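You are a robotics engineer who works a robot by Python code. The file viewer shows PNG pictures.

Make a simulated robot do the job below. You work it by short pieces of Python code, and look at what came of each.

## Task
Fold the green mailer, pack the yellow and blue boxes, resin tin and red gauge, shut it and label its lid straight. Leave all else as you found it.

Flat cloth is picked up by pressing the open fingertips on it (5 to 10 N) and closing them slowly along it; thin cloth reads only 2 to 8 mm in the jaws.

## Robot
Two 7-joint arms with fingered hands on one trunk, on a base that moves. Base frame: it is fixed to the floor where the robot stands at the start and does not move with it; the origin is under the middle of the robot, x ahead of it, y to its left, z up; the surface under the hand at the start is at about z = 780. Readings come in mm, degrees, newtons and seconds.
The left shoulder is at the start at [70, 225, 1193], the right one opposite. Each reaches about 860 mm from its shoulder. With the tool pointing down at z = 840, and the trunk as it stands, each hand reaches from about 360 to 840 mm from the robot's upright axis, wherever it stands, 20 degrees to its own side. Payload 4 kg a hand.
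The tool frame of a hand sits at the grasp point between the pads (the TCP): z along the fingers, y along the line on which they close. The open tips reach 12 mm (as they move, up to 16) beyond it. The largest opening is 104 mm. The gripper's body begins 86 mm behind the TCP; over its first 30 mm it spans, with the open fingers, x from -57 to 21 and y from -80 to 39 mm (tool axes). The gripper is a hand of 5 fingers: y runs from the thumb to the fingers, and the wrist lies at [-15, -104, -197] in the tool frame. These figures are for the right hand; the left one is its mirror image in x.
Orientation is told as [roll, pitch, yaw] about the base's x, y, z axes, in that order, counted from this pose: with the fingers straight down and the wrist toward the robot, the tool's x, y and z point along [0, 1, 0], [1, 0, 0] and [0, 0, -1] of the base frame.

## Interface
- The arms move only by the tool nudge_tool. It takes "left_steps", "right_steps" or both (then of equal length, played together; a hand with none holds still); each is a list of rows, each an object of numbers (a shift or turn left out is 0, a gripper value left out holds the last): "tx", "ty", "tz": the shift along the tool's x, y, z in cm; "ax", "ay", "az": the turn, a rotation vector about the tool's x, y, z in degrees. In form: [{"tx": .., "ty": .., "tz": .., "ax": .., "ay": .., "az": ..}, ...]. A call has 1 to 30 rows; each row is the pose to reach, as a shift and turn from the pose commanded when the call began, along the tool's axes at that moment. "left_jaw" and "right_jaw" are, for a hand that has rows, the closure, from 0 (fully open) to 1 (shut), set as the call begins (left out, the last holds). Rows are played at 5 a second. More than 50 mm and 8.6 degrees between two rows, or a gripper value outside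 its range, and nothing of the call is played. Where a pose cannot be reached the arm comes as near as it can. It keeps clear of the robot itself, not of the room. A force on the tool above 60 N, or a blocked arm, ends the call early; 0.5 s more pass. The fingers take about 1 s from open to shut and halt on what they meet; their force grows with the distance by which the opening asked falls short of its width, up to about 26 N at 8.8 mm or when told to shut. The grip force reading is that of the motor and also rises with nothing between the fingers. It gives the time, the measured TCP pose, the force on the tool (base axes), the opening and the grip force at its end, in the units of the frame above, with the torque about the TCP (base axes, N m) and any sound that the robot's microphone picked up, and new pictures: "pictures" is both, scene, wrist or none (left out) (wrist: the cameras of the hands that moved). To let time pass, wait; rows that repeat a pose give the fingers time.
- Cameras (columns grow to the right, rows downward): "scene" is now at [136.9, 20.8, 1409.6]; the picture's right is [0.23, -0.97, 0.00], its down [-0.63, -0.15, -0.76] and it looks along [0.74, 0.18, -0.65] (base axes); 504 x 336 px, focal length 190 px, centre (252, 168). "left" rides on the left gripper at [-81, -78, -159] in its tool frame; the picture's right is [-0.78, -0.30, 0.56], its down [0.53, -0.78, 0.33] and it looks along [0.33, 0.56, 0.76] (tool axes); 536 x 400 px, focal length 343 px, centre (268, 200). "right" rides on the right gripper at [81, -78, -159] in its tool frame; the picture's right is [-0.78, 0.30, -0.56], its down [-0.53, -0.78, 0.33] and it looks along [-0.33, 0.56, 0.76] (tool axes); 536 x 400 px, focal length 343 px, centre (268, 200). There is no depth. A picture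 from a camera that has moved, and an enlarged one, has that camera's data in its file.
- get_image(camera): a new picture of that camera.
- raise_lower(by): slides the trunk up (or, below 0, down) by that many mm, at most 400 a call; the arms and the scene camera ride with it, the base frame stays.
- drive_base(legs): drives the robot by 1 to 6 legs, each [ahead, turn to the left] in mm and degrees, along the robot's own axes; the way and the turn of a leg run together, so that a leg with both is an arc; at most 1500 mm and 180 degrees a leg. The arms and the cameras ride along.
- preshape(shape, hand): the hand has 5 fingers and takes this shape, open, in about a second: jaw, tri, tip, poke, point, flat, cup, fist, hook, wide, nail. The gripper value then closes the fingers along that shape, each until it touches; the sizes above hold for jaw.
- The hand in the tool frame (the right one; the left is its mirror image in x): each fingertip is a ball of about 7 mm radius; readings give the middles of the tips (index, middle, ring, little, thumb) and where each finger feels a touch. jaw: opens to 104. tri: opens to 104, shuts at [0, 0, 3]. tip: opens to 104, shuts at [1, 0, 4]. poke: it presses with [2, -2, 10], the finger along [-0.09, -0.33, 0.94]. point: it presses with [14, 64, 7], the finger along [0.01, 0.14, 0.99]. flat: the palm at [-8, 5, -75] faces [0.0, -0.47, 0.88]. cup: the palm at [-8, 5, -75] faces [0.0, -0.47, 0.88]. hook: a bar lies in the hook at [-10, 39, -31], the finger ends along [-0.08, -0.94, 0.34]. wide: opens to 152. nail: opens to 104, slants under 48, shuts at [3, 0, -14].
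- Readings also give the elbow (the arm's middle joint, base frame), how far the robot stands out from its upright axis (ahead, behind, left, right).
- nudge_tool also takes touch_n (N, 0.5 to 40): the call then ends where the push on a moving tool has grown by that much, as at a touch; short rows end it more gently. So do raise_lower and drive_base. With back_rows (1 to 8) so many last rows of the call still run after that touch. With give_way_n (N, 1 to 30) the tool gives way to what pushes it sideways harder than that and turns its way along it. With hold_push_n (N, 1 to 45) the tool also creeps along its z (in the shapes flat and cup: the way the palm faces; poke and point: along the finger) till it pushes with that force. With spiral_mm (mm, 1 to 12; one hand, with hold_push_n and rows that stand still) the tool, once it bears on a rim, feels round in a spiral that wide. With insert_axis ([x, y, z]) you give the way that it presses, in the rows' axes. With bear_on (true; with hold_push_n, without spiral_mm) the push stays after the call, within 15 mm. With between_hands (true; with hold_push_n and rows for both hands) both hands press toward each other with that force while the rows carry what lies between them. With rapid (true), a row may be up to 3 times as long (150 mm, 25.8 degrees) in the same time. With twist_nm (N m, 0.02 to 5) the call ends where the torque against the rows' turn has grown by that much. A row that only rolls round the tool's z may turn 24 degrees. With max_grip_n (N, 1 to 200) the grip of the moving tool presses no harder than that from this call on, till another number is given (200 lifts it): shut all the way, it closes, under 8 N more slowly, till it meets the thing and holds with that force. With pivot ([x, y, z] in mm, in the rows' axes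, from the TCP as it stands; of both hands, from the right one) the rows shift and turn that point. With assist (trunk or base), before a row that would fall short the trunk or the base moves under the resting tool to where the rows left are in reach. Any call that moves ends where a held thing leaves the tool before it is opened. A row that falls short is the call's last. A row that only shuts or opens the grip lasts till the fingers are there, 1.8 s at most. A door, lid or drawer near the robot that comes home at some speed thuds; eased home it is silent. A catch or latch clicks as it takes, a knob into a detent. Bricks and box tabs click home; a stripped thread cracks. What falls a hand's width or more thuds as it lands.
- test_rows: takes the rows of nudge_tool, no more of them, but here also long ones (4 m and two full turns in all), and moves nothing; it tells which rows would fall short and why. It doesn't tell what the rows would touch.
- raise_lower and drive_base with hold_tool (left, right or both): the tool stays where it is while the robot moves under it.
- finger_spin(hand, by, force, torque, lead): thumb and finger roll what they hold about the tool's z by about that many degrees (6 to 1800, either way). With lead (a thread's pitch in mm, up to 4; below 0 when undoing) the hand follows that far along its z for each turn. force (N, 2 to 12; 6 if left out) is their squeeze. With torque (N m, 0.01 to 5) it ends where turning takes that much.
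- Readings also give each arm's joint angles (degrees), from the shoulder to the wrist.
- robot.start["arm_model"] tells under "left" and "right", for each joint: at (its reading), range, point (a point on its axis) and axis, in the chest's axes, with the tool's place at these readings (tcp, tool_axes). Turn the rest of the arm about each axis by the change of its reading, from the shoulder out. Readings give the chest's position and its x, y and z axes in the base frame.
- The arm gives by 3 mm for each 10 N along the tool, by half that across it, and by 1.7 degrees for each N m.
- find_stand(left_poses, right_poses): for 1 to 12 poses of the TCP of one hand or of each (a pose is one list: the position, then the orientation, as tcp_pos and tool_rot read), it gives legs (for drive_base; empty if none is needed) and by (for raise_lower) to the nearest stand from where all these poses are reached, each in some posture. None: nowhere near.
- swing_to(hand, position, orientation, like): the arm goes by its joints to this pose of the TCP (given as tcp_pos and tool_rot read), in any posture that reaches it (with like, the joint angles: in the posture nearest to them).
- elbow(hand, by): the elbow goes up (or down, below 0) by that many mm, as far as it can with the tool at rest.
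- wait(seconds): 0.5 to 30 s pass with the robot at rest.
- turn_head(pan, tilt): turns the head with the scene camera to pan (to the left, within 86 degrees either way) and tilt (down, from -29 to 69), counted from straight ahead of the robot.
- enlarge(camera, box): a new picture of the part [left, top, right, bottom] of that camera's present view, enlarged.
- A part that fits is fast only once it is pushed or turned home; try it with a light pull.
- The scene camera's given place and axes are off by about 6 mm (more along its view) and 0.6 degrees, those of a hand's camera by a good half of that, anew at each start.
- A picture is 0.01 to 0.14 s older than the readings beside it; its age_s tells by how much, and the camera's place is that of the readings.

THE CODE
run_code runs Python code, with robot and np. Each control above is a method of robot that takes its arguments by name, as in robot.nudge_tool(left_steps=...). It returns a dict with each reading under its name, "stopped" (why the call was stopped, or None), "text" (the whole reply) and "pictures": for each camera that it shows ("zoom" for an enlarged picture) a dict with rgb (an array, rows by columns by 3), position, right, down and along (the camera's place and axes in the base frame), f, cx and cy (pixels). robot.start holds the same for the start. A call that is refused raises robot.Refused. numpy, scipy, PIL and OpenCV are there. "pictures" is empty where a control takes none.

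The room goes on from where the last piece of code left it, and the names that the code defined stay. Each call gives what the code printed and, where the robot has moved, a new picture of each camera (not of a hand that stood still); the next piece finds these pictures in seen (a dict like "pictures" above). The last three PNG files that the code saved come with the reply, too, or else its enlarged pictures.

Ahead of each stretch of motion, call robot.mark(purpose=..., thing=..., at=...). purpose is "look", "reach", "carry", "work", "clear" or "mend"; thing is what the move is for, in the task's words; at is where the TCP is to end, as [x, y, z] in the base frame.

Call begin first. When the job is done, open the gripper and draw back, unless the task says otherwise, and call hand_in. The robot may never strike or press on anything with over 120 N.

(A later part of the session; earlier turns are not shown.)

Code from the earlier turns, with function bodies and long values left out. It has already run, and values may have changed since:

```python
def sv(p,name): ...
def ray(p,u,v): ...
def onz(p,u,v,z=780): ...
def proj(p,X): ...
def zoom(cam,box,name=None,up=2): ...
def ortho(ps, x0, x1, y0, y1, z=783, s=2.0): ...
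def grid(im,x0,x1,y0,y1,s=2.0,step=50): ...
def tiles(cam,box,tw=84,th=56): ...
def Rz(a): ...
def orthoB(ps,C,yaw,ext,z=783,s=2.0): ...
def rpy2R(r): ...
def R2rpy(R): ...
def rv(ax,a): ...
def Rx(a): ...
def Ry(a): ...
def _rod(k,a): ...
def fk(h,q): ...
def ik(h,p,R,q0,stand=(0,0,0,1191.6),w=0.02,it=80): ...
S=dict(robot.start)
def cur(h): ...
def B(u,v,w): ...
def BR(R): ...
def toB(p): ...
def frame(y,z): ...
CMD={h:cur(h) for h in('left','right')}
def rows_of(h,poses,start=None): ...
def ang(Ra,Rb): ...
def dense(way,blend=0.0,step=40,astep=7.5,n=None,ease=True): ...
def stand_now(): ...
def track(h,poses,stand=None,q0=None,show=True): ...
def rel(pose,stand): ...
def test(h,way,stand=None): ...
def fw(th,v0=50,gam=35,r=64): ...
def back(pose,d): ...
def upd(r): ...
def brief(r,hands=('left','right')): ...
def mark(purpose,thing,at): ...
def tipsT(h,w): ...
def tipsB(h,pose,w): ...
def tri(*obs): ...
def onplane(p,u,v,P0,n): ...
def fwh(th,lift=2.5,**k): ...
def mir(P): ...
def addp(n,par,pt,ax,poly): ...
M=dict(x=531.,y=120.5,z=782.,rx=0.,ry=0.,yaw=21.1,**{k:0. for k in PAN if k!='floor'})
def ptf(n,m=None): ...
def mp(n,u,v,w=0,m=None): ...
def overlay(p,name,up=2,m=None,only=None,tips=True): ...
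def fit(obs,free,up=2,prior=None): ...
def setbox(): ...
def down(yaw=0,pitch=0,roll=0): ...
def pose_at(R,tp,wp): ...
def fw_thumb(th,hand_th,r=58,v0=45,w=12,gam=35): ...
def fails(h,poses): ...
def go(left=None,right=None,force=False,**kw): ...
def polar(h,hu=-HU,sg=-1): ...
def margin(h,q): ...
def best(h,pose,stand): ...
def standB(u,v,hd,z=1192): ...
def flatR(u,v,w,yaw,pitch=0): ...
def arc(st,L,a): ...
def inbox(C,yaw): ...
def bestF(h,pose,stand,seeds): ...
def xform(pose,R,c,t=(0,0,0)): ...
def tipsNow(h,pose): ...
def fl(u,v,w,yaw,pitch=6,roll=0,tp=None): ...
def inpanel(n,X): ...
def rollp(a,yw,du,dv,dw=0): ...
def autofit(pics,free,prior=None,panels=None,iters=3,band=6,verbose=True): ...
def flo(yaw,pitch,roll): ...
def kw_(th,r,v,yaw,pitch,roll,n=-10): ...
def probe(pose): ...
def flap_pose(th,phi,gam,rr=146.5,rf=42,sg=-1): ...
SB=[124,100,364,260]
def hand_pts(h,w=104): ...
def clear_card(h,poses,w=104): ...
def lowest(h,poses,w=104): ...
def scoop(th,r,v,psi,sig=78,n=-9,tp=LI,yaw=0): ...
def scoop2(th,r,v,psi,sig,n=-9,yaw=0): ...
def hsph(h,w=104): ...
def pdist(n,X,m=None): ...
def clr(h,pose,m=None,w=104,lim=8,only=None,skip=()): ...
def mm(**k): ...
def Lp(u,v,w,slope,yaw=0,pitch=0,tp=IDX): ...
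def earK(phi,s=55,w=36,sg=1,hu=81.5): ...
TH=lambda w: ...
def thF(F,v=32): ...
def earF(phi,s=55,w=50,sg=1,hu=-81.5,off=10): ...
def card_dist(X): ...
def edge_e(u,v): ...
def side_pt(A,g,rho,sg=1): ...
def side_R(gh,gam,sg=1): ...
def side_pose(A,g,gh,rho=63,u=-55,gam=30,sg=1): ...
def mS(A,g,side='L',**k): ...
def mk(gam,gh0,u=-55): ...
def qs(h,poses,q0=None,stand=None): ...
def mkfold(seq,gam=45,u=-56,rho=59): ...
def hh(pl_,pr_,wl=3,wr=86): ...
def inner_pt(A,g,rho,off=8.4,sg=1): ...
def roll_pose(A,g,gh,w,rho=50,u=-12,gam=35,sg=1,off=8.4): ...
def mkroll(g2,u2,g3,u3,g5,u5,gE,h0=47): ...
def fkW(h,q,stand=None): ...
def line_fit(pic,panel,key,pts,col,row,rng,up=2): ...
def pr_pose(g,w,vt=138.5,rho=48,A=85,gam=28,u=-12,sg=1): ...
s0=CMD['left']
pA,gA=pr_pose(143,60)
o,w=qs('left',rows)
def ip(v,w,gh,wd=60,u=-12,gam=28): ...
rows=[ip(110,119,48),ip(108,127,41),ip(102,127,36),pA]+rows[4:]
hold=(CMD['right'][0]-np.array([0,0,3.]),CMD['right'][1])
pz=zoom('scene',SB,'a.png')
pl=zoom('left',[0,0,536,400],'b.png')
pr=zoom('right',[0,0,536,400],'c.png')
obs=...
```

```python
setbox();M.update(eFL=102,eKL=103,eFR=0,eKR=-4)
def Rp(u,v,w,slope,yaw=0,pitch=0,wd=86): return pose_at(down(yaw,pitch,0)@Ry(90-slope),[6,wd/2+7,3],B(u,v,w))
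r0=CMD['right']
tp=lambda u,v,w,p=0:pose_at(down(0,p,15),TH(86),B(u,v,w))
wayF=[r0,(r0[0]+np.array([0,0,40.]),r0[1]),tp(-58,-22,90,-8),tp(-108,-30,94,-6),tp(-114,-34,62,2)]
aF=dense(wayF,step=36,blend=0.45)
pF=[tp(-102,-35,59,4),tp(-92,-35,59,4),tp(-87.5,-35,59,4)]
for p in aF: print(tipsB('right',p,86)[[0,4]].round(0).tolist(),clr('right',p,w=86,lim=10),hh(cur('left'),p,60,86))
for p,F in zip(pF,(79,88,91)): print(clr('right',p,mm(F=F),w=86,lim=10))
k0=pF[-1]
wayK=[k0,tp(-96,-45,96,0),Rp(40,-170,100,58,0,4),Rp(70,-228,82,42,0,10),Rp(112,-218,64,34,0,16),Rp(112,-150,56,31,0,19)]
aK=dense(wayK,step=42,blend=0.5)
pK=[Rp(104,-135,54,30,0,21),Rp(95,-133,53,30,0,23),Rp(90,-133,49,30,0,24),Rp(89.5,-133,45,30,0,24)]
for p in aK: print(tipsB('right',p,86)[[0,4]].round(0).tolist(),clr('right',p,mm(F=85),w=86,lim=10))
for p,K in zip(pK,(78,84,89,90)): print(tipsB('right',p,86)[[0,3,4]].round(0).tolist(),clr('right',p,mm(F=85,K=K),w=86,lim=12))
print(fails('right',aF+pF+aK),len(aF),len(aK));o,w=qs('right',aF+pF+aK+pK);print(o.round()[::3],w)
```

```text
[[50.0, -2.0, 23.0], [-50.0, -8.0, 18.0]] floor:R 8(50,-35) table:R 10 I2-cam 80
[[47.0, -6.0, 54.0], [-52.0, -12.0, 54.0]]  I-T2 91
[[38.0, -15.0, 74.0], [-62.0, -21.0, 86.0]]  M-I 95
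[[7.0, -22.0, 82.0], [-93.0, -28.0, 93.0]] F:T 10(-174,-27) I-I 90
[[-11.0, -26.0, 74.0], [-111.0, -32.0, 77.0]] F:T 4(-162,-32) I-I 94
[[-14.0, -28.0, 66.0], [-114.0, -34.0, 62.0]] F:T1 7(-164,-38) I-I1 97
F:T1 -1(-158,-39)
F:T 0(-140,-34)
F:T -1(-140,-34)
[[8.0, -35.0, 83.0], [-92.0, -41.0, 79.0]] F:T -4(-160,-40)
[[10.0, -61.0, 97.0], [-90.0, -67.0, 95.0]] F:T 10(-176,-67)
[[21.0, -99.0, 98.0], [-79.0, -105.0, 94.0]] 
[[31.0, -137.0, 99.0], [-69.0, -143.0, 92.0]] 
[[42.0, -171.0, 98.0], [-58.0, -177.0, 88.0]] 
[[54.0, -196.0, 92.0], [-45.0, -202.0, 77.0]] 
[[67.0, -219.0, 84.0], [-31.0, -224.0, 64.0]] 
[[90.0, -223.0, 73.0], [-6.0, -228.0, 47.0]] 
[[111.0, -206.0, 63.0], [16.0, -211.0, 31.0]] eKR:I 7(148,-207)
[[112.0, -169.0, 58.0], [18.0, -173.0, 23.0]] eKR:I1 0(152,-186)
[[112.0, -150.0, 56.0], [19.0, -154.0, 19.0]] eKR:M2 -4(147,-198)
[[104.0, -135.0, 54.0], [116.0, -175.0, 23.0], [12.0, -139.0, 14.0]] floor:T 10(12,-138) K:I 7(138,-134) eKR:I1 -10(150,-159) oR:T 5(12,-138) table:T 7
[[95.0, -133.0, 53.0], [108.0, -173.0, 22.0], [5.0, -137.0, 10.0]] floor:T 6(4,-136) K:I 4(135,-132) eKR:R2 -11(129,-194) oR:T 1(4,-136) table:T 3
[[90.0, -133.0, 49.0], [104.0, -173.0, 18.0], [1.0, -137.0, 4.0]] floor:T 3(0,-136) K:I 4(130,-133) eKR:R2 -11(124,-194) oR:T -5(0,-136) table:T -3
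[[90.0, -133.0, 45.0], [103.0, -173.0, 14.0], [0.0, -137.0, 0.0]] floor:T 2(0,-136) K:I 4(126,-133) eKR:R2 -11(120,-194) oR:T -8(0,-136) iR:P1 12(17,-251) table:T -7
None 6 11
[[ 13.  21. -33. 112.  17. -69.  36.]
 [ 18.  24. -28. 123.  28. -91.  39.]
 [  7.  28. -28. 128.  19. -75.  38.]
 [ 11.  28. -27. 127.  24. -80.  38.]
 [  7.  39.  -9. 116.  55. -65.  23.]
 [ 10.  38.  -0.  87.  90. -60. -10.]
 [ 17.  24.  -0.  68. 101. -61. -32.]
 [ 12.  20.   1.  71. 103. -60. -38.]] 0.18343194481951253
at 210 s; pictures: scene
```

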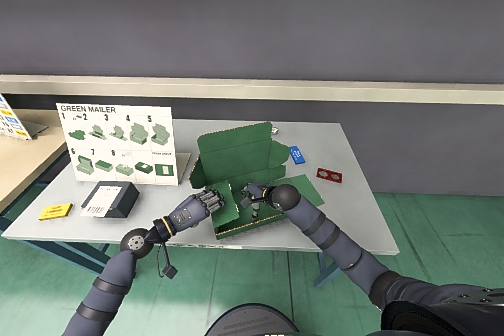

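```python
wayF=[r0,(r0[0]+np.array([0,0,42.]),r0[1]),tp(-58,-22,94,-8),tp(-113,-30,98,-6),tp(-117,-34,62,2)]
aF=dense(wayF,step=36,blend=0.4)
mark('work','green mailer front wall',pF[-1][0])
r=go(right=aF+pF)
print(S['left_force'],tipsNow('left',cur('left')).round(0)[[0,4]],tipsNow('right',cur('right')).round(0)[[0,4]])
pz=zoom('scene',SB,'a.png');pl=zoom('left',[0,0,536,400],'b.png');pr=zoom('right',[0,0,536,400],'c.png')
M.update(F=89);autofit([pz,pl],['K','lid','dL','dR','F'],band=12);autofit([pz,pl,pr],['x','y','yaw','K','lid','dL','dR','F'],band=6)
```

```text
t 213.2 stopped: None
   right_force: [-0.3, -0.7, 0.0]
   right_wrist_torque: [0.02, 0.01, 0.01]
   right_grip_width: 86.2
   right_grasp_force: 0.0
   right_fingertips: [[6.5, 49.4, 4.2], [-10.5, 49.7, 3.9], [-28.2, 51.6, -0.8], [-41.9, 48.3, -14.9], [-1.8, -50.7, 2.9]]
   right_joint angles: [8.0, 27.1, -27.9, 126.0, 19.8, -75.0, 37.1]
   right joints allow a turn about the tool's z of: [60.0, -230.0]
   right tcpB [-39.8 -35.6  63.6] cmd err [-2.  -0.  -0.8] 0.2
[1.3, 0.4, 1.4] [[-11.  81.  88.]
 [ -6. 141.  43.]] [[ 10. -28.  65.]
 [-90. -37.  57.]]
{'K': 79.0, 'lid': 18.4, 'dL': 45.9, 'dR': 17.6, 'F': 90.8} n 320 med res 2.95
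{'x': 539.9, 'y': 152.5, 'yaw': 35.3, 'K': 82.3, 'lid': 15.6, 'dL': 46.7, 'dR': 29.5, 'F': 84.5} n 393 med res 0.91
at 213 s; pictures: scene, right, left, a.png, b.png, c.png
```

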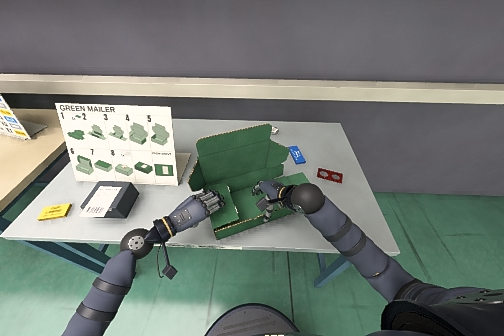

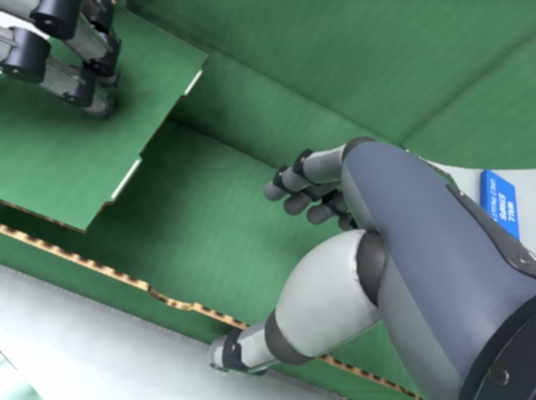

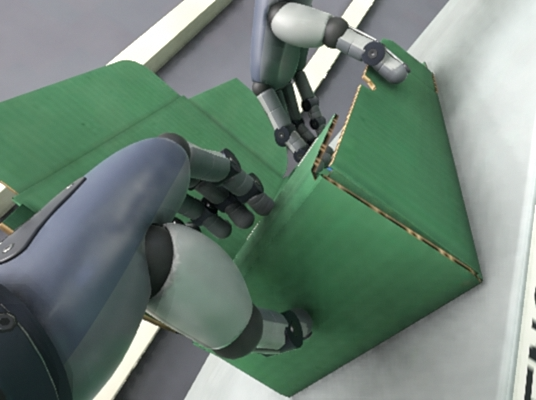

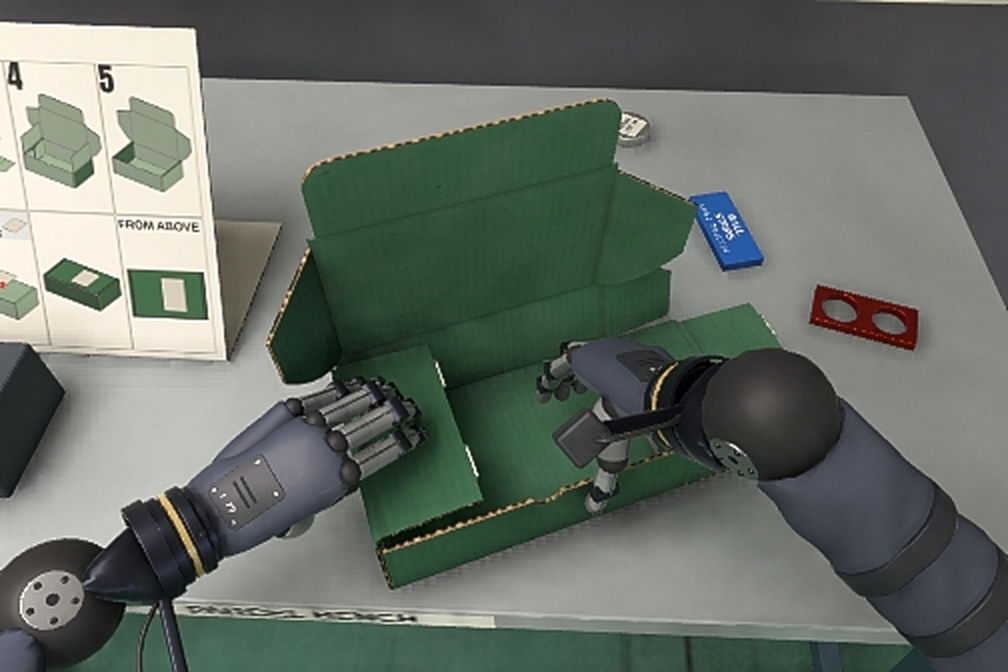

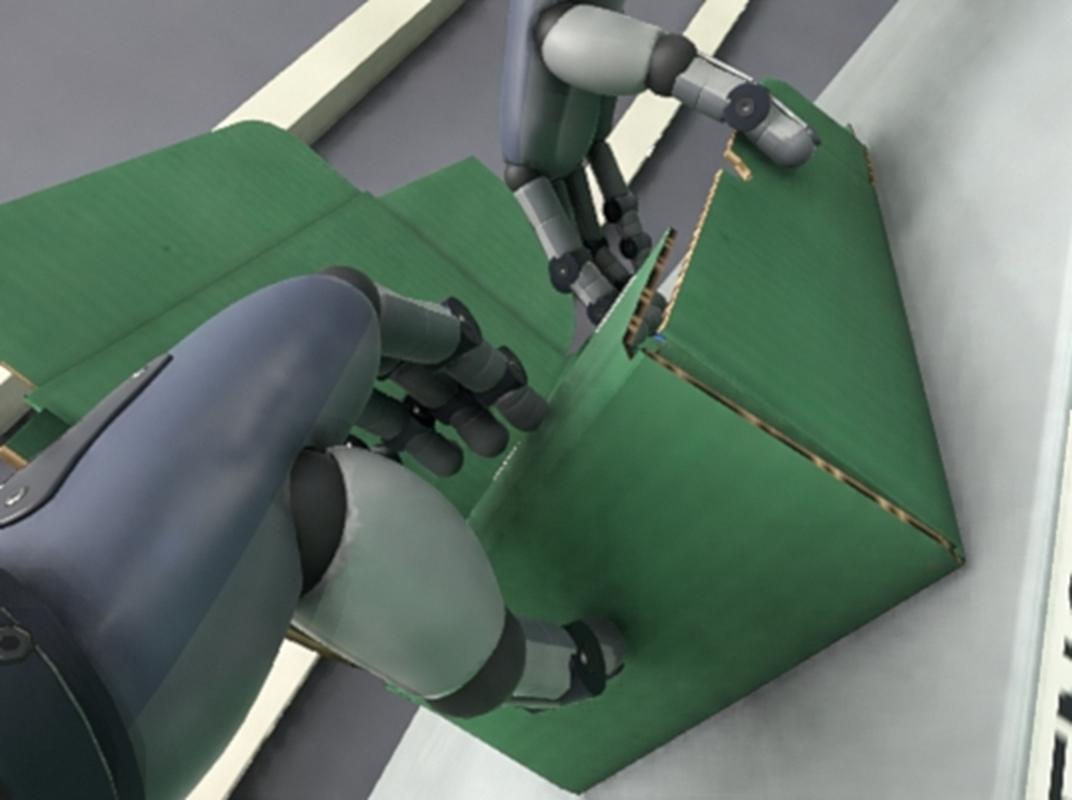

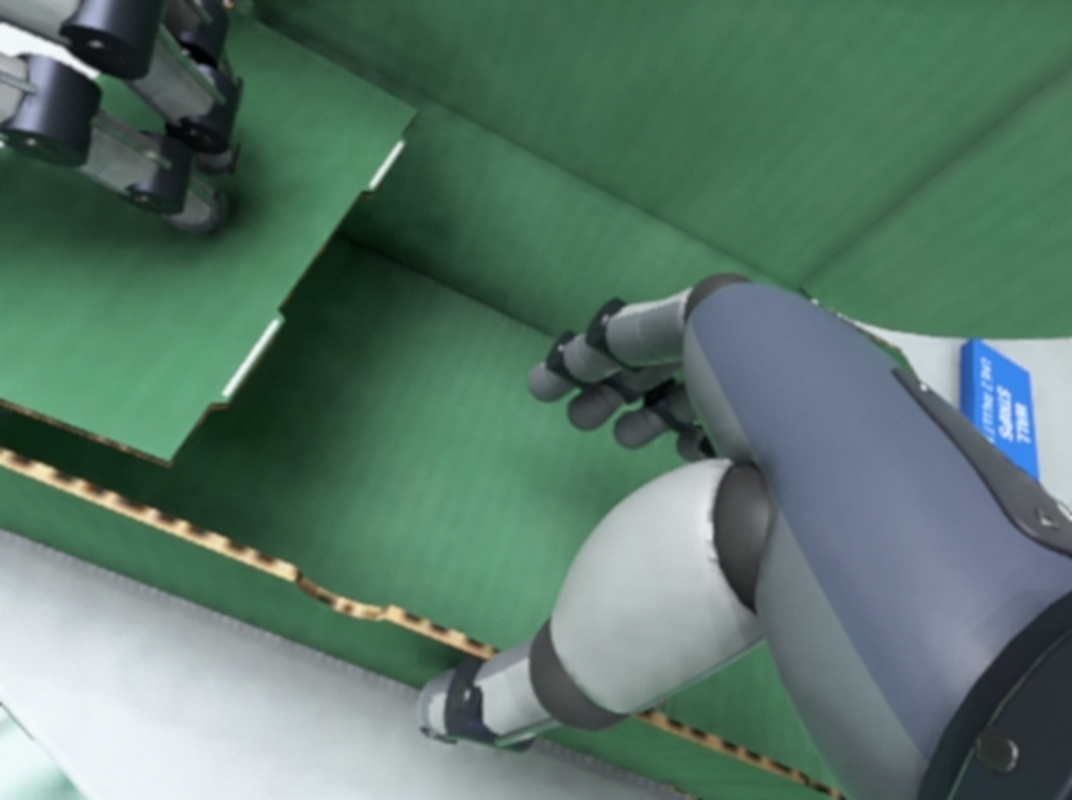

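```python
M.update(oL=88,sL=35,iL=60,eFL=92,eKL=92)
obs=[(pz,'iL',(-76,285,0),484,501),(pz,'iL',(76,285,0),429,344),(pz,'oL',(-83,126,0),391,588),(pz,'F',(-158.5,123.5,0),384,552),(pz,'iR',(76,-285,0),750,304),
(pl,'oL',(-83,203.5,0),644,350),(pl,'oL',(-83,126,0),964,560),(pl,'oL',(83,126,0),581,795),(pl,'F',(-158.5,123.5,0),666,331),(pl,'iL',(-76,285,0),673,231),
(pr,'iL',(-76,285,0),170,464),(pr,'iL',(76,285,0),418,111),(pr,'F',(-158.5,11,0),297,573),(pr,'F',(-158.5,-11,0),387,613)]
fit(obs,['x','y','yaw','oL','sL','iL','F'],prior={'sL':0.05,'iL':0.05});setbox()
print(tipsNow('right',cur('right')).round(0)[[0,4]],tipsNow('left',cur('left')).round(0)[[0,4]])
for u in(-40,-43,-46,-49):
    p=(B(u,-40,15),down(0,-5,15));print(u,tipsB('right',p,86)[[0,4]].round(0).tolist(),clr('right',p,mm(F=89),w=86,lim=10))
for g in (190,198,206):
    p,gh=pr_pose(g,60,vt=137,A=88);print(g,round(gh),tipsB('left',p,60)[[0,4]].round(0).tolist())
```

```text
{'x': 538.2, 'y': 154.1, 'yaw': 35.2, 'oL': 91.4, 'sL': 22.0, 'iL': 68.3, 'F': 85.9} res mm [1.2 0.7 3.3 1.  2.5 2.1 5.  5.2 2.6 1.2 0.7 1.3 2.1 2.4]
[[  4. -32.  65.]
 [-96. -37.  57.]] [[-13.  78.  88.]
 [ -6. 137.  43.]]
-40 [[10.0, -33.0, 9.0], [-90.0, -39.0, 17.0]] floor:R -5(9,-67) F:T3 -12(-154,-51) table:R -4
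-43 [[7.0, -33.0, 9.0], [-93.0, -39.0, 17.0]] floor:R -5(6,-67) F:T3 -9(-154,-51) table:R -4
-46 [[4.0, -33.0, 9.0], [-96.0, -39.0, 17.0]] floor:R -5(3,-67) F:T3 -6(-165,-54) table:R -4
-49 [[1.0, -33.0, 9.0], [-99.0, -39.0, 17.0]] floor:R -5(0,-67) F:T3 -4(-165,-54) table:R -4
190 54 [[-12.0, 75.0, 83.0], [-7.0, 137.0, 42.0]]
198 54 [[-12.0, 75.0, 76.0], [-7.0, 137.0, 35.0]]
206 52 [[-12.0, 76.0, 69.0], [-7.0, 137.0, 26.0]]
at 213 s; pictures: none, as the robot has not moved
```

```python
hold=(B(-49,-40,8.5),down(0,-1,15));print(clr('right',(B(-49,-40,15),hold[1]),mm(F=89),w=86,lim=10))
rR=[(B(-47,-40,44),down(0,2,15)),(B(-49,-40,24),down(0,0,15)),(B(-49,-40,14),hold[1]),hold]
rL=[CMD['left']]+[pr_pose(g,60,vt=137,A=88)[0] for g in (189,197,205)]
mark('work','green mailer left inner wall',rL[-1][0])
r=go(left=rL,right=rR)
print(tipsNow('left',cur('left')).round(0))
pz=zoom('scene',SB,'a.png');pl=zoom('left',[0,0,536,400],'b.png');pr=zoom('right',[0,0,536,400],'c.png')
autofit([pz,pl,pr],['x','y','yaw','K','lid','dL','dR','F'],band=8)
```

```text
floor:R -2(0,-67) F:T3 -1(-162,-54) table:R -0
t 214.6 stopped: None
   left_force: [1.1, 0.3, 2.3]
   left_wrist_torque: [-0.05, 0.0, 0.01]
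   left_grip_width: 59.5
   left_grasp_force: 0.0
   left_fingertips: [[-5.8, 38.6, 2.5], [10.7, 36.8, 3.9], [27.4, 37.9, 0.8], [41.4, 39.6, -11.7], [-0.4, -38.6, 2.7]]
   left_touch: [[-6.8, 34.0, 6.1], -, -, -, -]
   left_joint angles: [-2.7, 27.0, -22.3, 111.2, 80.8, -33.7, -80.3]
   right_force: [-3.2, -2.3, 16.7]
   right_wrist_torque: [0.06, -0.46, -0.06]
   right_grip_width: 83.6
   right_grasp_force: 0.1
   right_fingertips: [[6.5, 49.4, 4.2], [-11.8, 47.7, 2.8], [-26.3, 50.1, 0.1], [-41.9, 48.3, -14.9], [0.7, -51.2, 3.2]]
   right_touch: [-, [-14.9, 48.2, 11.1], [-31.0, 53.4, 6.7], -, [7.9, -30.0, -62.9]]
   right_joint angles: [6.1, 27.6, -28.9, 119.5, 21.7, -69.4, 34.2]
   left joints allow a turn about the tool's z of: [260.0, -50.0]
   right joints allow a turn about the tool's z of: [70.0, -220.0]
   left tcpB [ -8.8 107.5  53. ] cmd err [-0.7 -1.4  1.6] 0.7
   right tcpB [-49.4 -39.3  17. ] cmd err [-0.4  0.7  8.5] 1.5
[[-13.  74.  72.]
 [  3.  79.  76.]
 [ 16.  85.  86.]
 [ 22.  94. 101.]
 [ -8. 137.  28.]]
{'x': 539.1, 'y': 157.9, 'yaw': 35.7, 'K': 84.1, 'lid': 15.3, 'dL': 53.0, 'dR': 29.7, 'F': 89.3} n 387 med res 1.34
at 215 s; pictures: scene, right, left, a.png, b.png, c.png
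```

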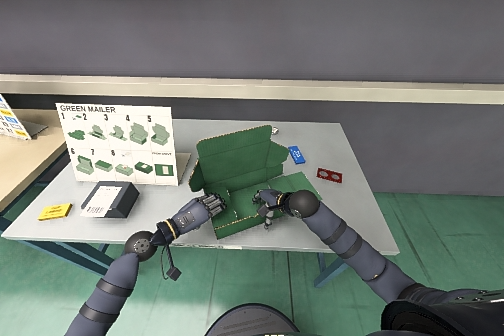

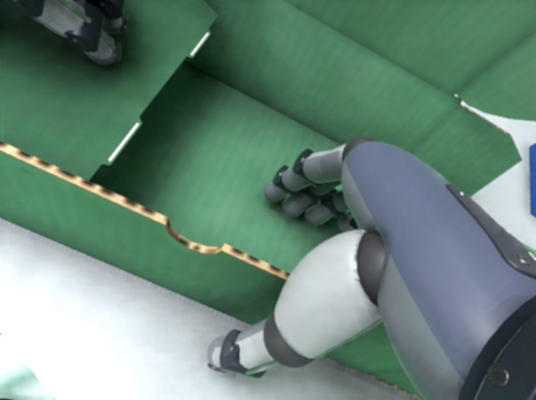

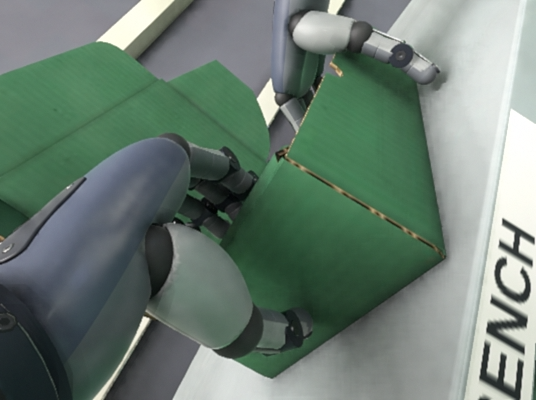

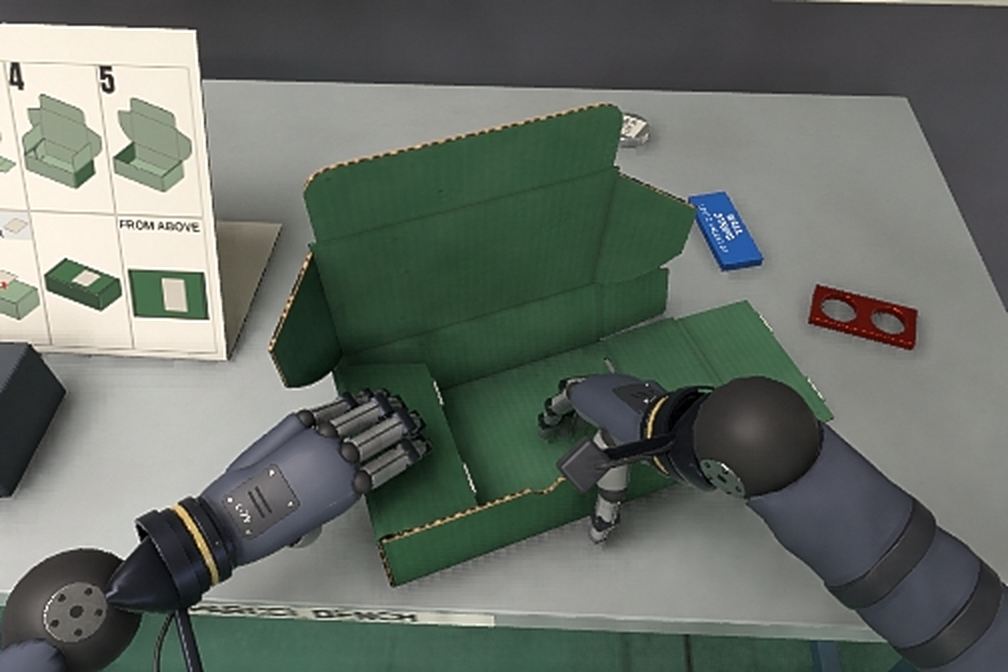

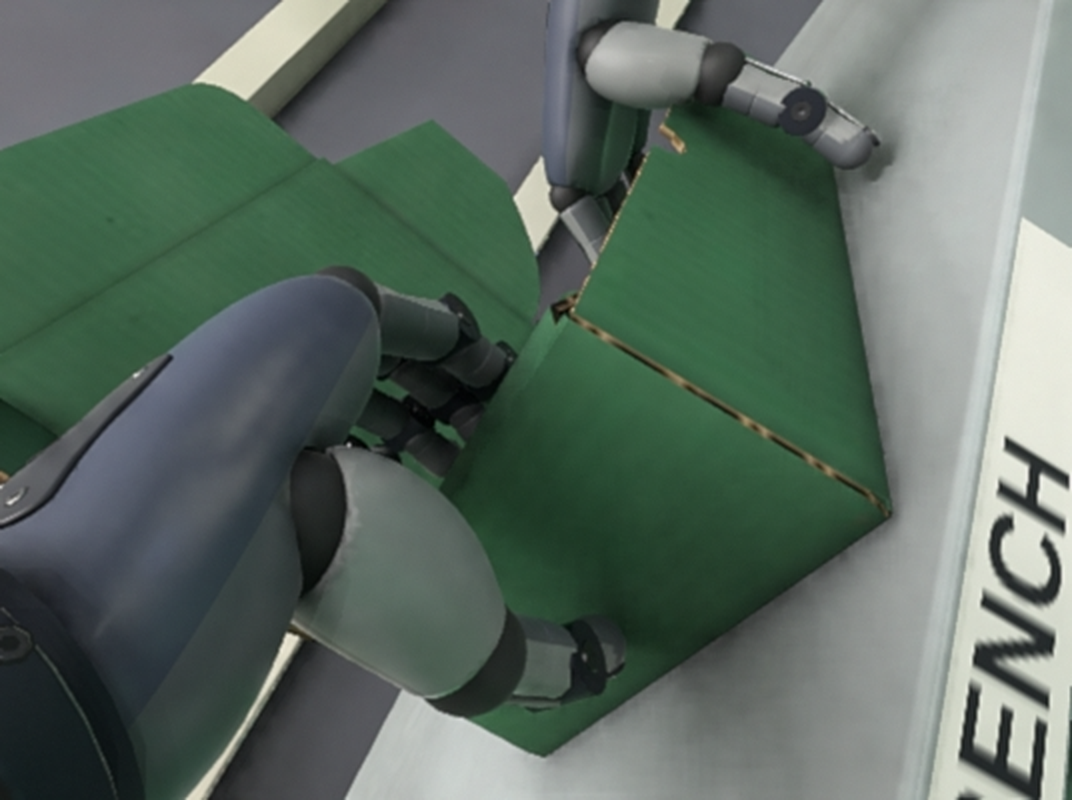

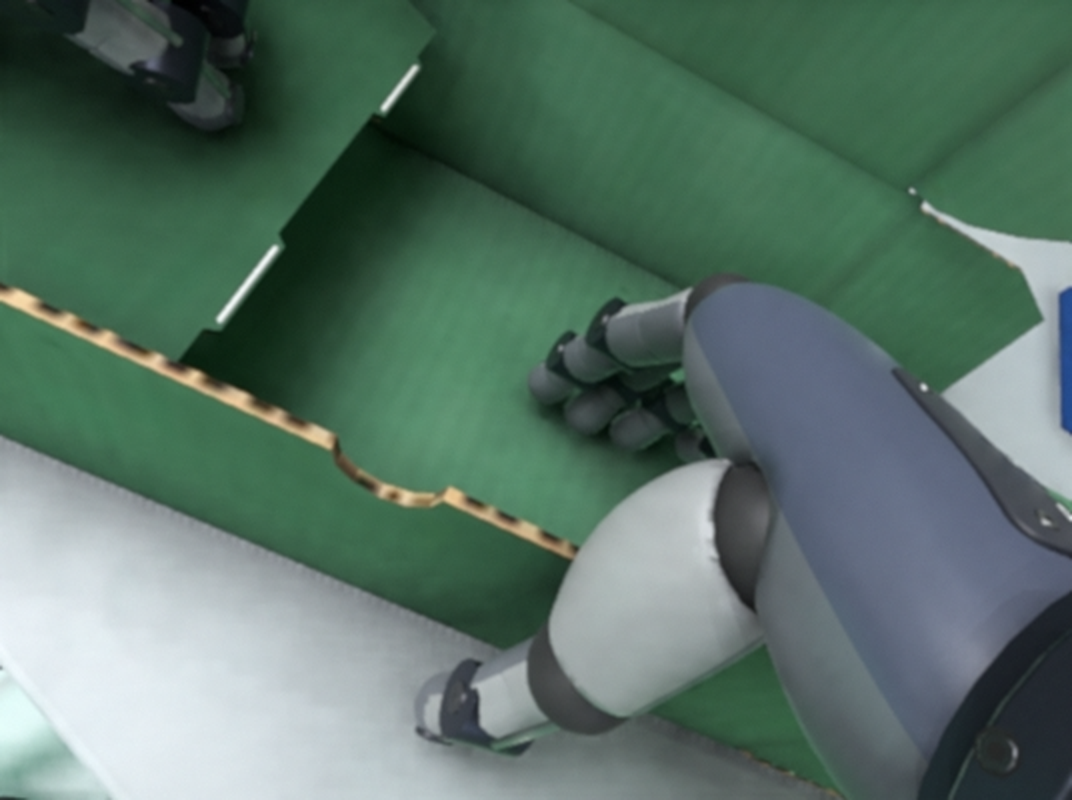

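```python
setbox()
rL=[roll_pose(89,g,gh,60,gam=28,rho=47) for g,gh in((211,59),(217,66),(223,73),(229,80),(235,87))]
print([round(ang(a[1],b[1]),1) for a,b in zip([CMD['left']]+rL,rL)])
for p in rL: print(toB(p[0]).round(0),tipsB('left',p,60)[[0,4]].round(0).tolist(),hh(p,cur('right'),60))
r=go(left=rL)
print(tipsNow('left',cur('left')).round(0))
pz=zoom('scene',SB,'a.png');pl=zoom('left',[0,0,536,400],'b.png');pr=zoom('right',[0,0,536,400],'c.png')
```

```text
[np.float64(6.8), np.float64(7.0), np.float64(7.0), np.float64(7.0), np.float64(7.0)]
[ -8. 112.  51.] [[-12.0, 77.0, 65.0], [-7.0, 142.0, 30.0]] I-I1 106
[ -8. 115.  50.] [[-12.0, 79.0, 60.0], [-7.0, 148.0, 34.0]] I-I1 107
[ -8. 118.  50.] [[-12.0, 81.0, 56.0], [-7.0, 153.0, 38.0]] I-I1 108
[ -8. 121.  50.] [[-12.0, 84.0, 51.0], [-7.0, 158.0, 42.0]] I-I1 110
[ -8. 125.  51.] [[-12.0, 87.0, 47.0], [-7.0, 161.0, 47.0]] I-I1 113
t 216.2 stopped: None
   left_force: [1.7, -3.4, 5.5]
   left_wrist_torque: [-0.18, -0.1, 0.01]
   left_grip_width: 59.9
   left_grasp_force: 0.1
   left_fingertips: [[-6.2, 38.3, 4.5], [10.7, 36.8, 3.9], [27.4, 37.9, 0.8], [41.4, 39.6, -11.7], [-0.4, -38.6, 2.7]]
   left_touch: [[-6.9, 34.1, 5.4], -, -, -, -]
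   left_joint angles: [10.2, 24.2, -30.8, 121.2, 33.8, -67.5, -45.5]
   left joints allow a turn about the tool's z of: [240.0, -60.0]
   left tcpB [-10.5 123.4  53.9] cmd err [-2.4 -1.1  3.2] 0.2
[[-14.  85.  49.]
 [  1.  87.  57.]
 [ 14.  86.  68.]
 [ 21.  85.  86.]
 [-10. 162.  49.]]
at 216 s; pictures: scene, left, a.png, b.png, c.png
```

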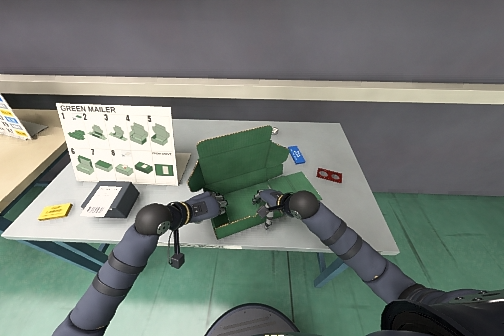

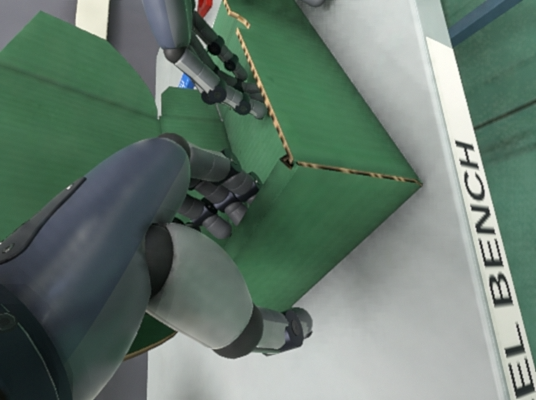

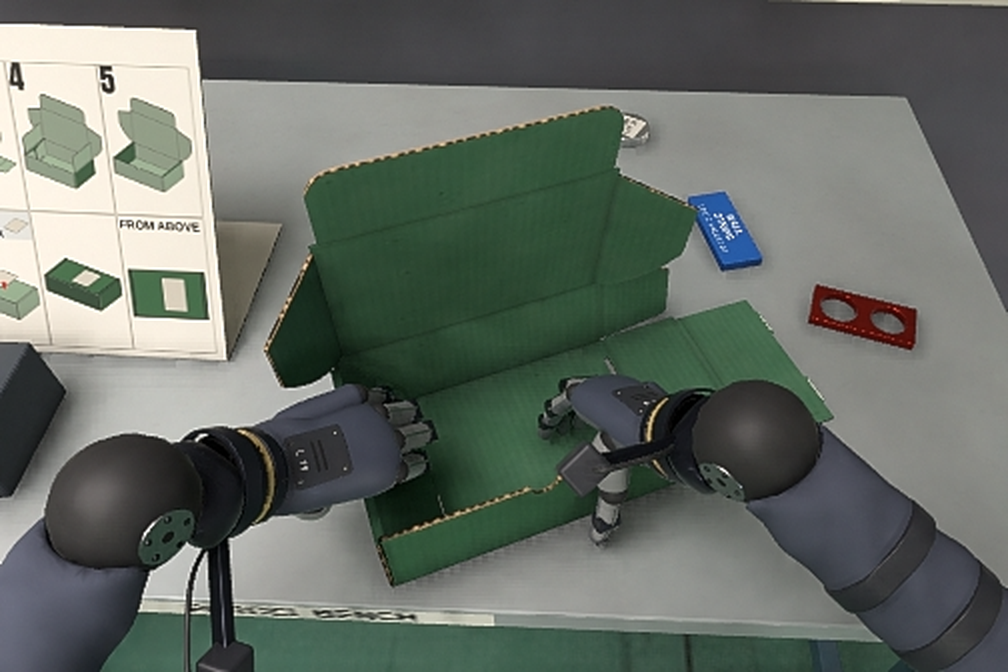

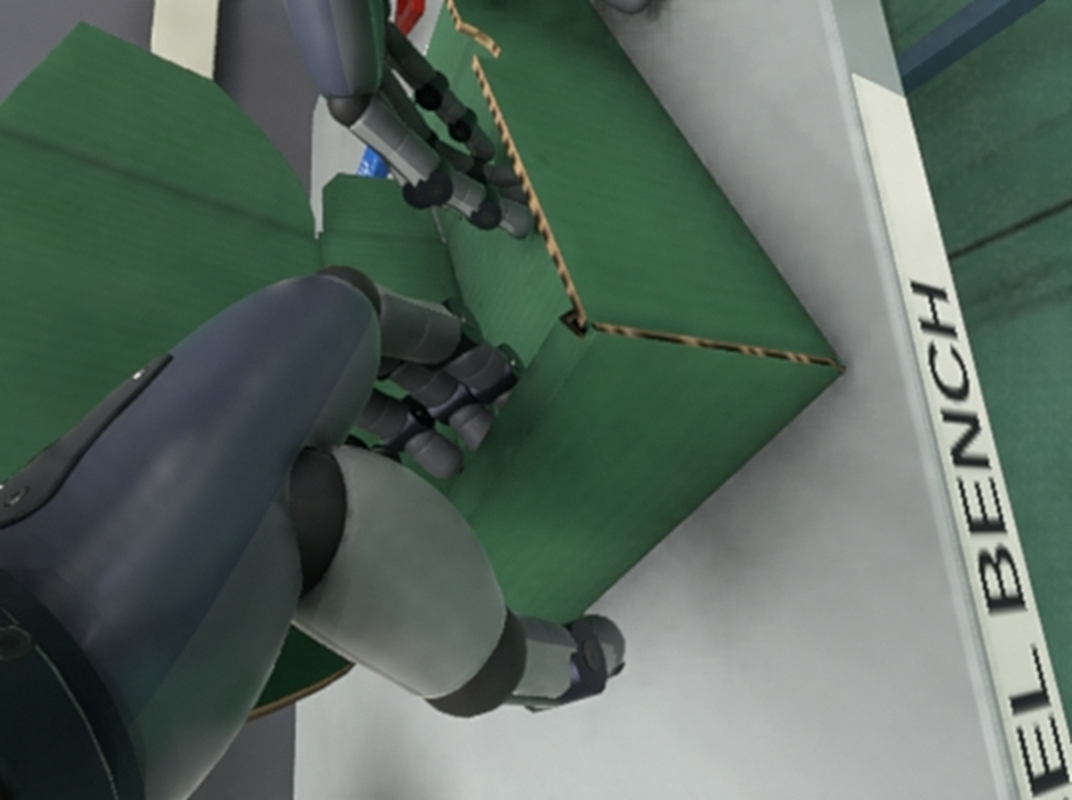

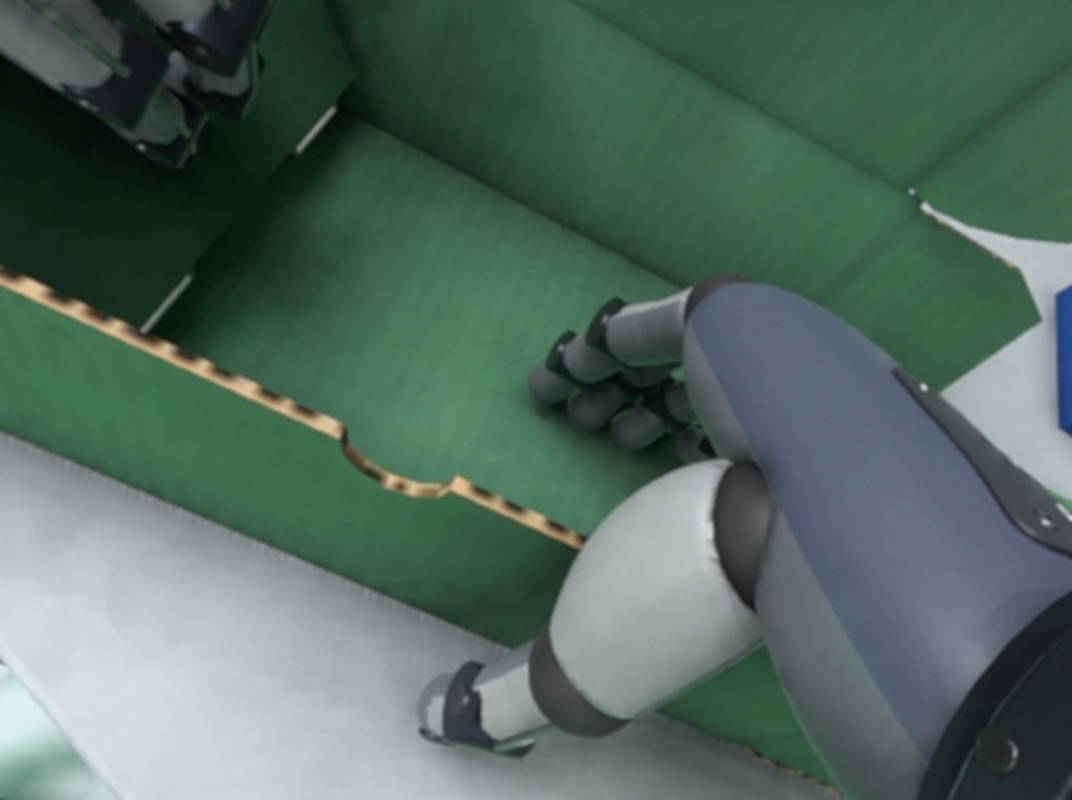

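```python
Rq=side_R(89,27)
rL=[(B(-8,124,45),Rq),(B(-8,124,40),Rq),(B(-8,124,37),Rq),(B(-8,124,36),Rq)]
r=go(left=rL,lj=1,max_grip_n=24)
print(r['text'][-600:] if 'sound' in r['text'] or 'click' in r['text'] else 'no sound');print([k for k in r.keys()])
print(tipsNow('left',cur('left')).round(0))
pz=zoom('scene',SB,'a.png');pl=zoom('left',[0,0,536,400],'b.png');pr=zoom('right',[0,0,268,200],'c.png')
```

```text
t 217.6 stopped: None
   left_force: [1.6, -3.2, 9.1]
   left_wrist_torque: [-0.24, -0.23, -0.04]
   left_grip_width: 52.5
   left_grasp_force: 0.1
   left_fingertips: [[-5.5, 43.0, 3.8], [10.4, 38.5, 3.8], [27.6, 31.4, -0.1], [42.4, 24.9, -11.7], [0.1, -24.9, 3.3]]
   left_touch: [[-5.4, 38.5, 5.7], [9.8, 33.7, 6.6], [26.4, 27.2, 2.9], -, -]
   left_joint angles: [10.9, 23.7, -32.1, 119.2, 33.1, -68.2, -45.7]
   left joints allow a turn about the tool's z of: [230.0, -60.0]
   left tcpB [ -9.4 122.8  41.3] cmd err [-1.4 -1.2  5.3] 0.2
no sound
['stopped', 'text', 't', 'left_tcp_pos', 'left_tool_rot', 'left_force', 'left_wrist_torque', 'left_grip_width', 'left_grasp_force', 'left_shape', 'left_fingertips', 'left_touch', 'left_joint angles', 'left_elbow', 'right_tcp_pos', 'right_tool_rot', 'right_force', 'right_wrist_torque', 'right_grip_width', 'right_grasp_force', 'right_shape', 'right_fingertips', 'right_touch', 'right_joint angles', 'right_elbow', "left joints allow a turn about the tool's z of", 'trunk travel left (down, up)', 'robot x, y, heading', 'stands out', 'chest position', 'chest axes', 'head pan, tilt', 'pictures']
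[[-13.  80.  36.]
 [  2.  84.  43.]
 [ 15.  91.  54.]
 [ 23.  98.  71.]
 [ -8. 148.  38.]]
at 220 s; pictures: scene, left, a.png, b.png, c.png
```

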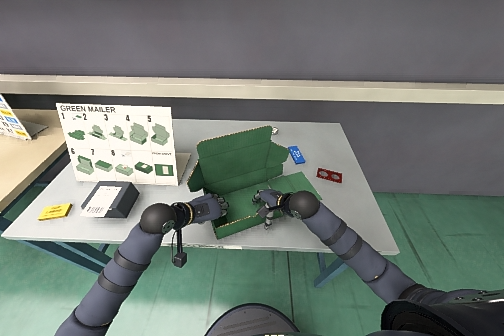

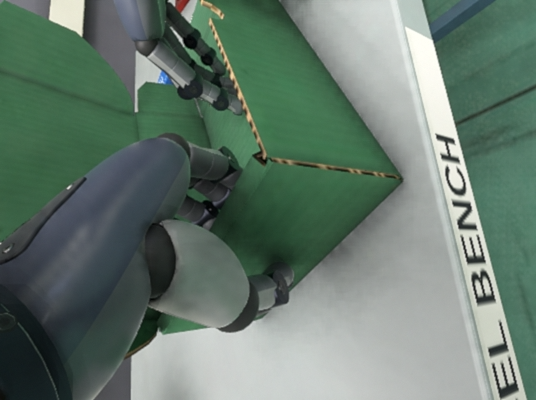

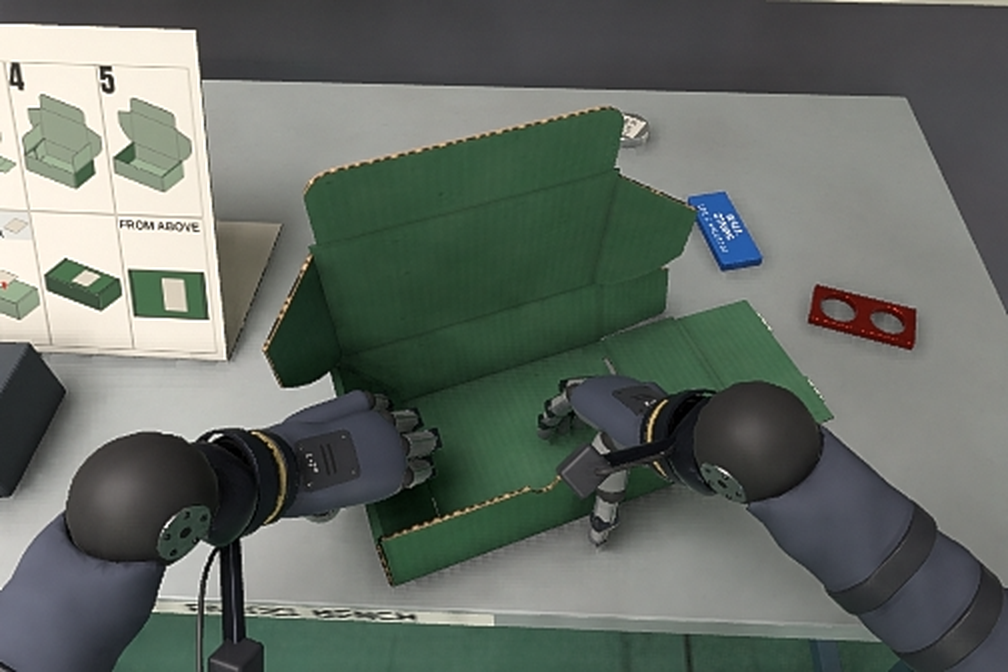

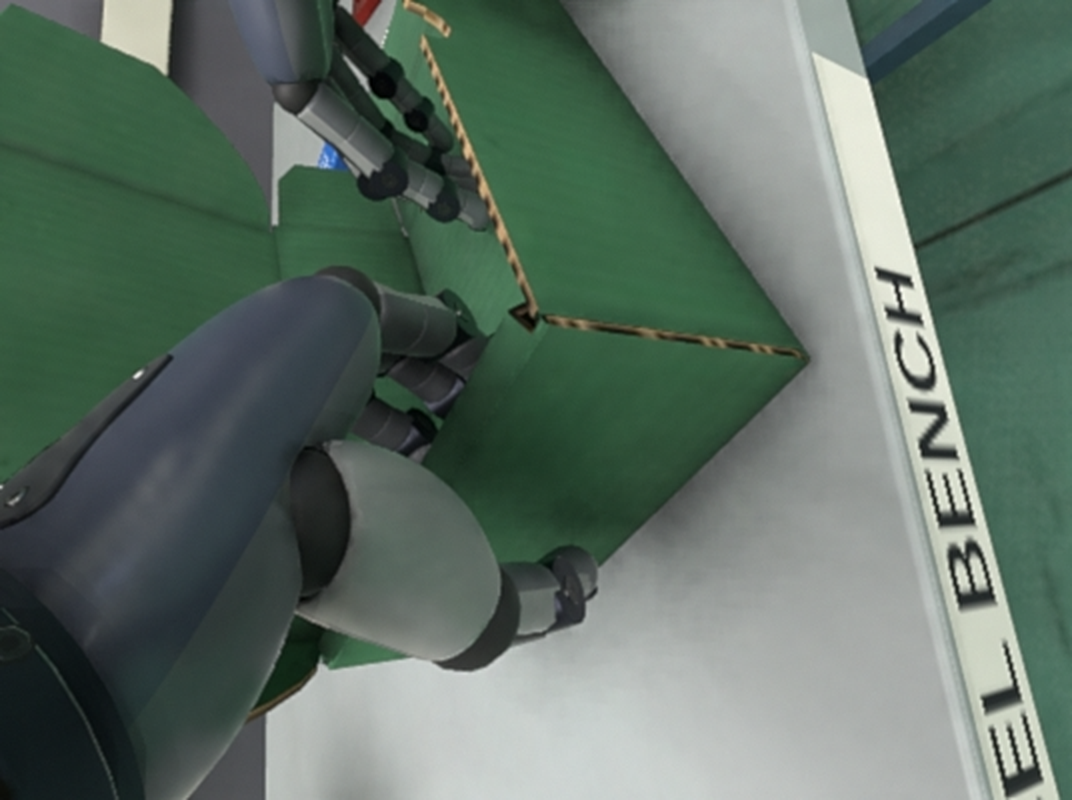

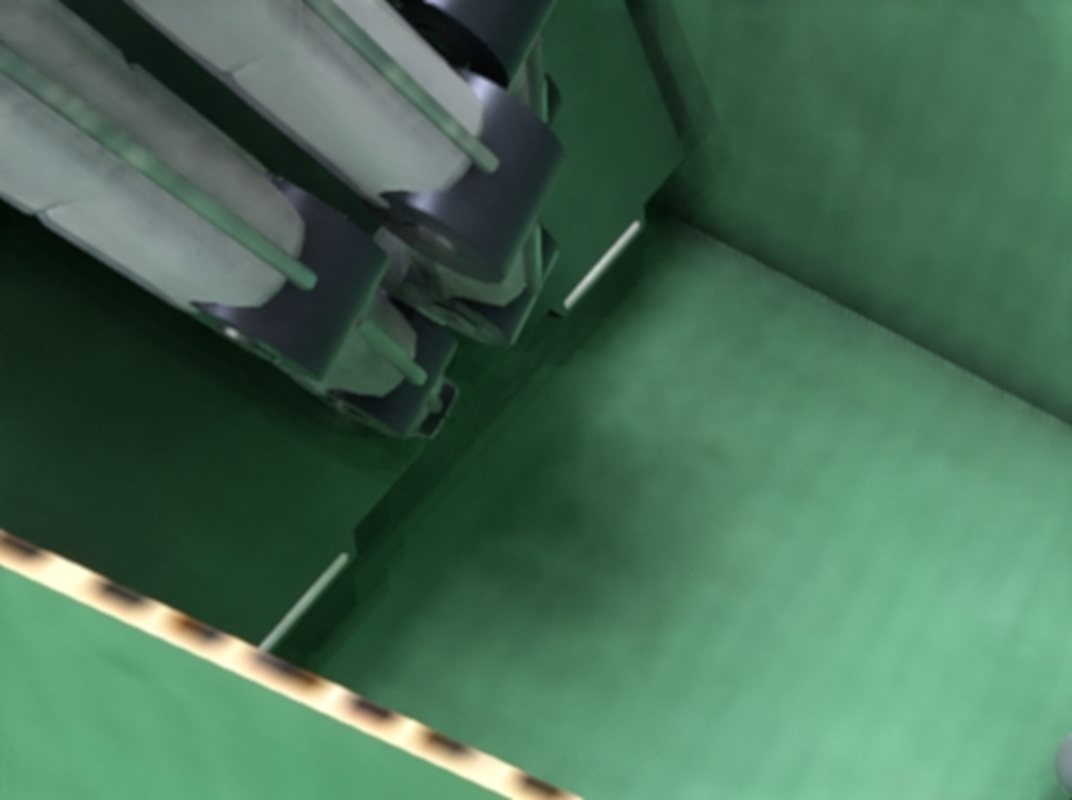

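```python
r=robot.wait(seconds=0.5);upd(r);print(r['text'])
print(tipsNow('left',cur('left')).round(0))
pz=zoom('scene',SB,'a.png');pl=zoom('left',[0,0,536,400],'b.png');pr=zoom('right',[0,0,268,200],'c.png')
```

```text
t: 222.1
left_tcp_pos: [459.4, 252.3, 818.6]
left_tool_rot: [26.9, -0.6, -54.4]
left_force: [1.8, -4.1, 5.5]
left_mean force: [1.83, -3.4, 5.53]
left_wrist_torque: [-0.19, -0.14, -0.02]
left_grip_width: 46.2
left_grasp_force: 4.6
left_shape: jaw
left_fingertips: [[-5.5, 43.0, 3.8], [11.7, 40.1, 4.1], [27.0, 34.4, -0.1], [43.1, 36.5, -11.4], [-1.1, -10.5, 0.1]]
left_touch: [[-6.2, 39.7, 5.8], [9.7, 34.2, 7.1], -, -, -]
left_joint angles: [10.9, 23.7, -32.2, 118.9, 33.0, -68.2, -45.7]
left_elbow: [57.8, 374.5, 896.5]
right_tcp_pos: [520.2, 93.3, 796.8]
right_tool_rot: [14.8, -1.1, 35.0]
right_force: [-3.6, -2.5, 14.5]
right_mean force: [-3.73, -2.06, 15.71]
right_wrist_torque: [0.22, -0.84, -0.04]
right_grip_width: 86.6
right_grasp_force: 0.0
right_shape: jaw
right_fingertips: [[6.5, 49.4, 4.2], [-10.6, 50.0, 3.5], [-27.7, 50.8, 0.4], [-41.9, 48.3, -14.9], [1.2, -49.5, 3.2]]
right_touch: [-, [-15.3, 51.4, 11.9], [-31.3, 54.1, 8.0], -, [7.4, -28.0, -61.7]]
right_joint angles: [5.8, 27.6, -29.0, 119.7, 21.1, -68.9, 34.2]
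right_elbow: [333.1, -287.9, 900.2]
trunk travel left (down, up): [-688.0, 252.0]
robot x, y, heading: [75.9, -1.9, 24.5]
stands out: [524.0, 270.0, 422.0, 445.0]
chest position: [68.3, -2.7, 1193.4]
chest axes: [[0.9084, 0.4181, 0.0026], [-0.4181, 0.9084, 0.0004], [-0.0022, -0.0014, 1.0]]
head pan, tilt: [-10.0, 48.1]
[[-13.  80.  33.]
 [  3.  83.  40.]
 [ 14.  89.  51.]
 [ 24.  87.  68.]
 [-11. 134.  37.]]
at 224 s; pictures: scene, a.png, b.png, c.png
```

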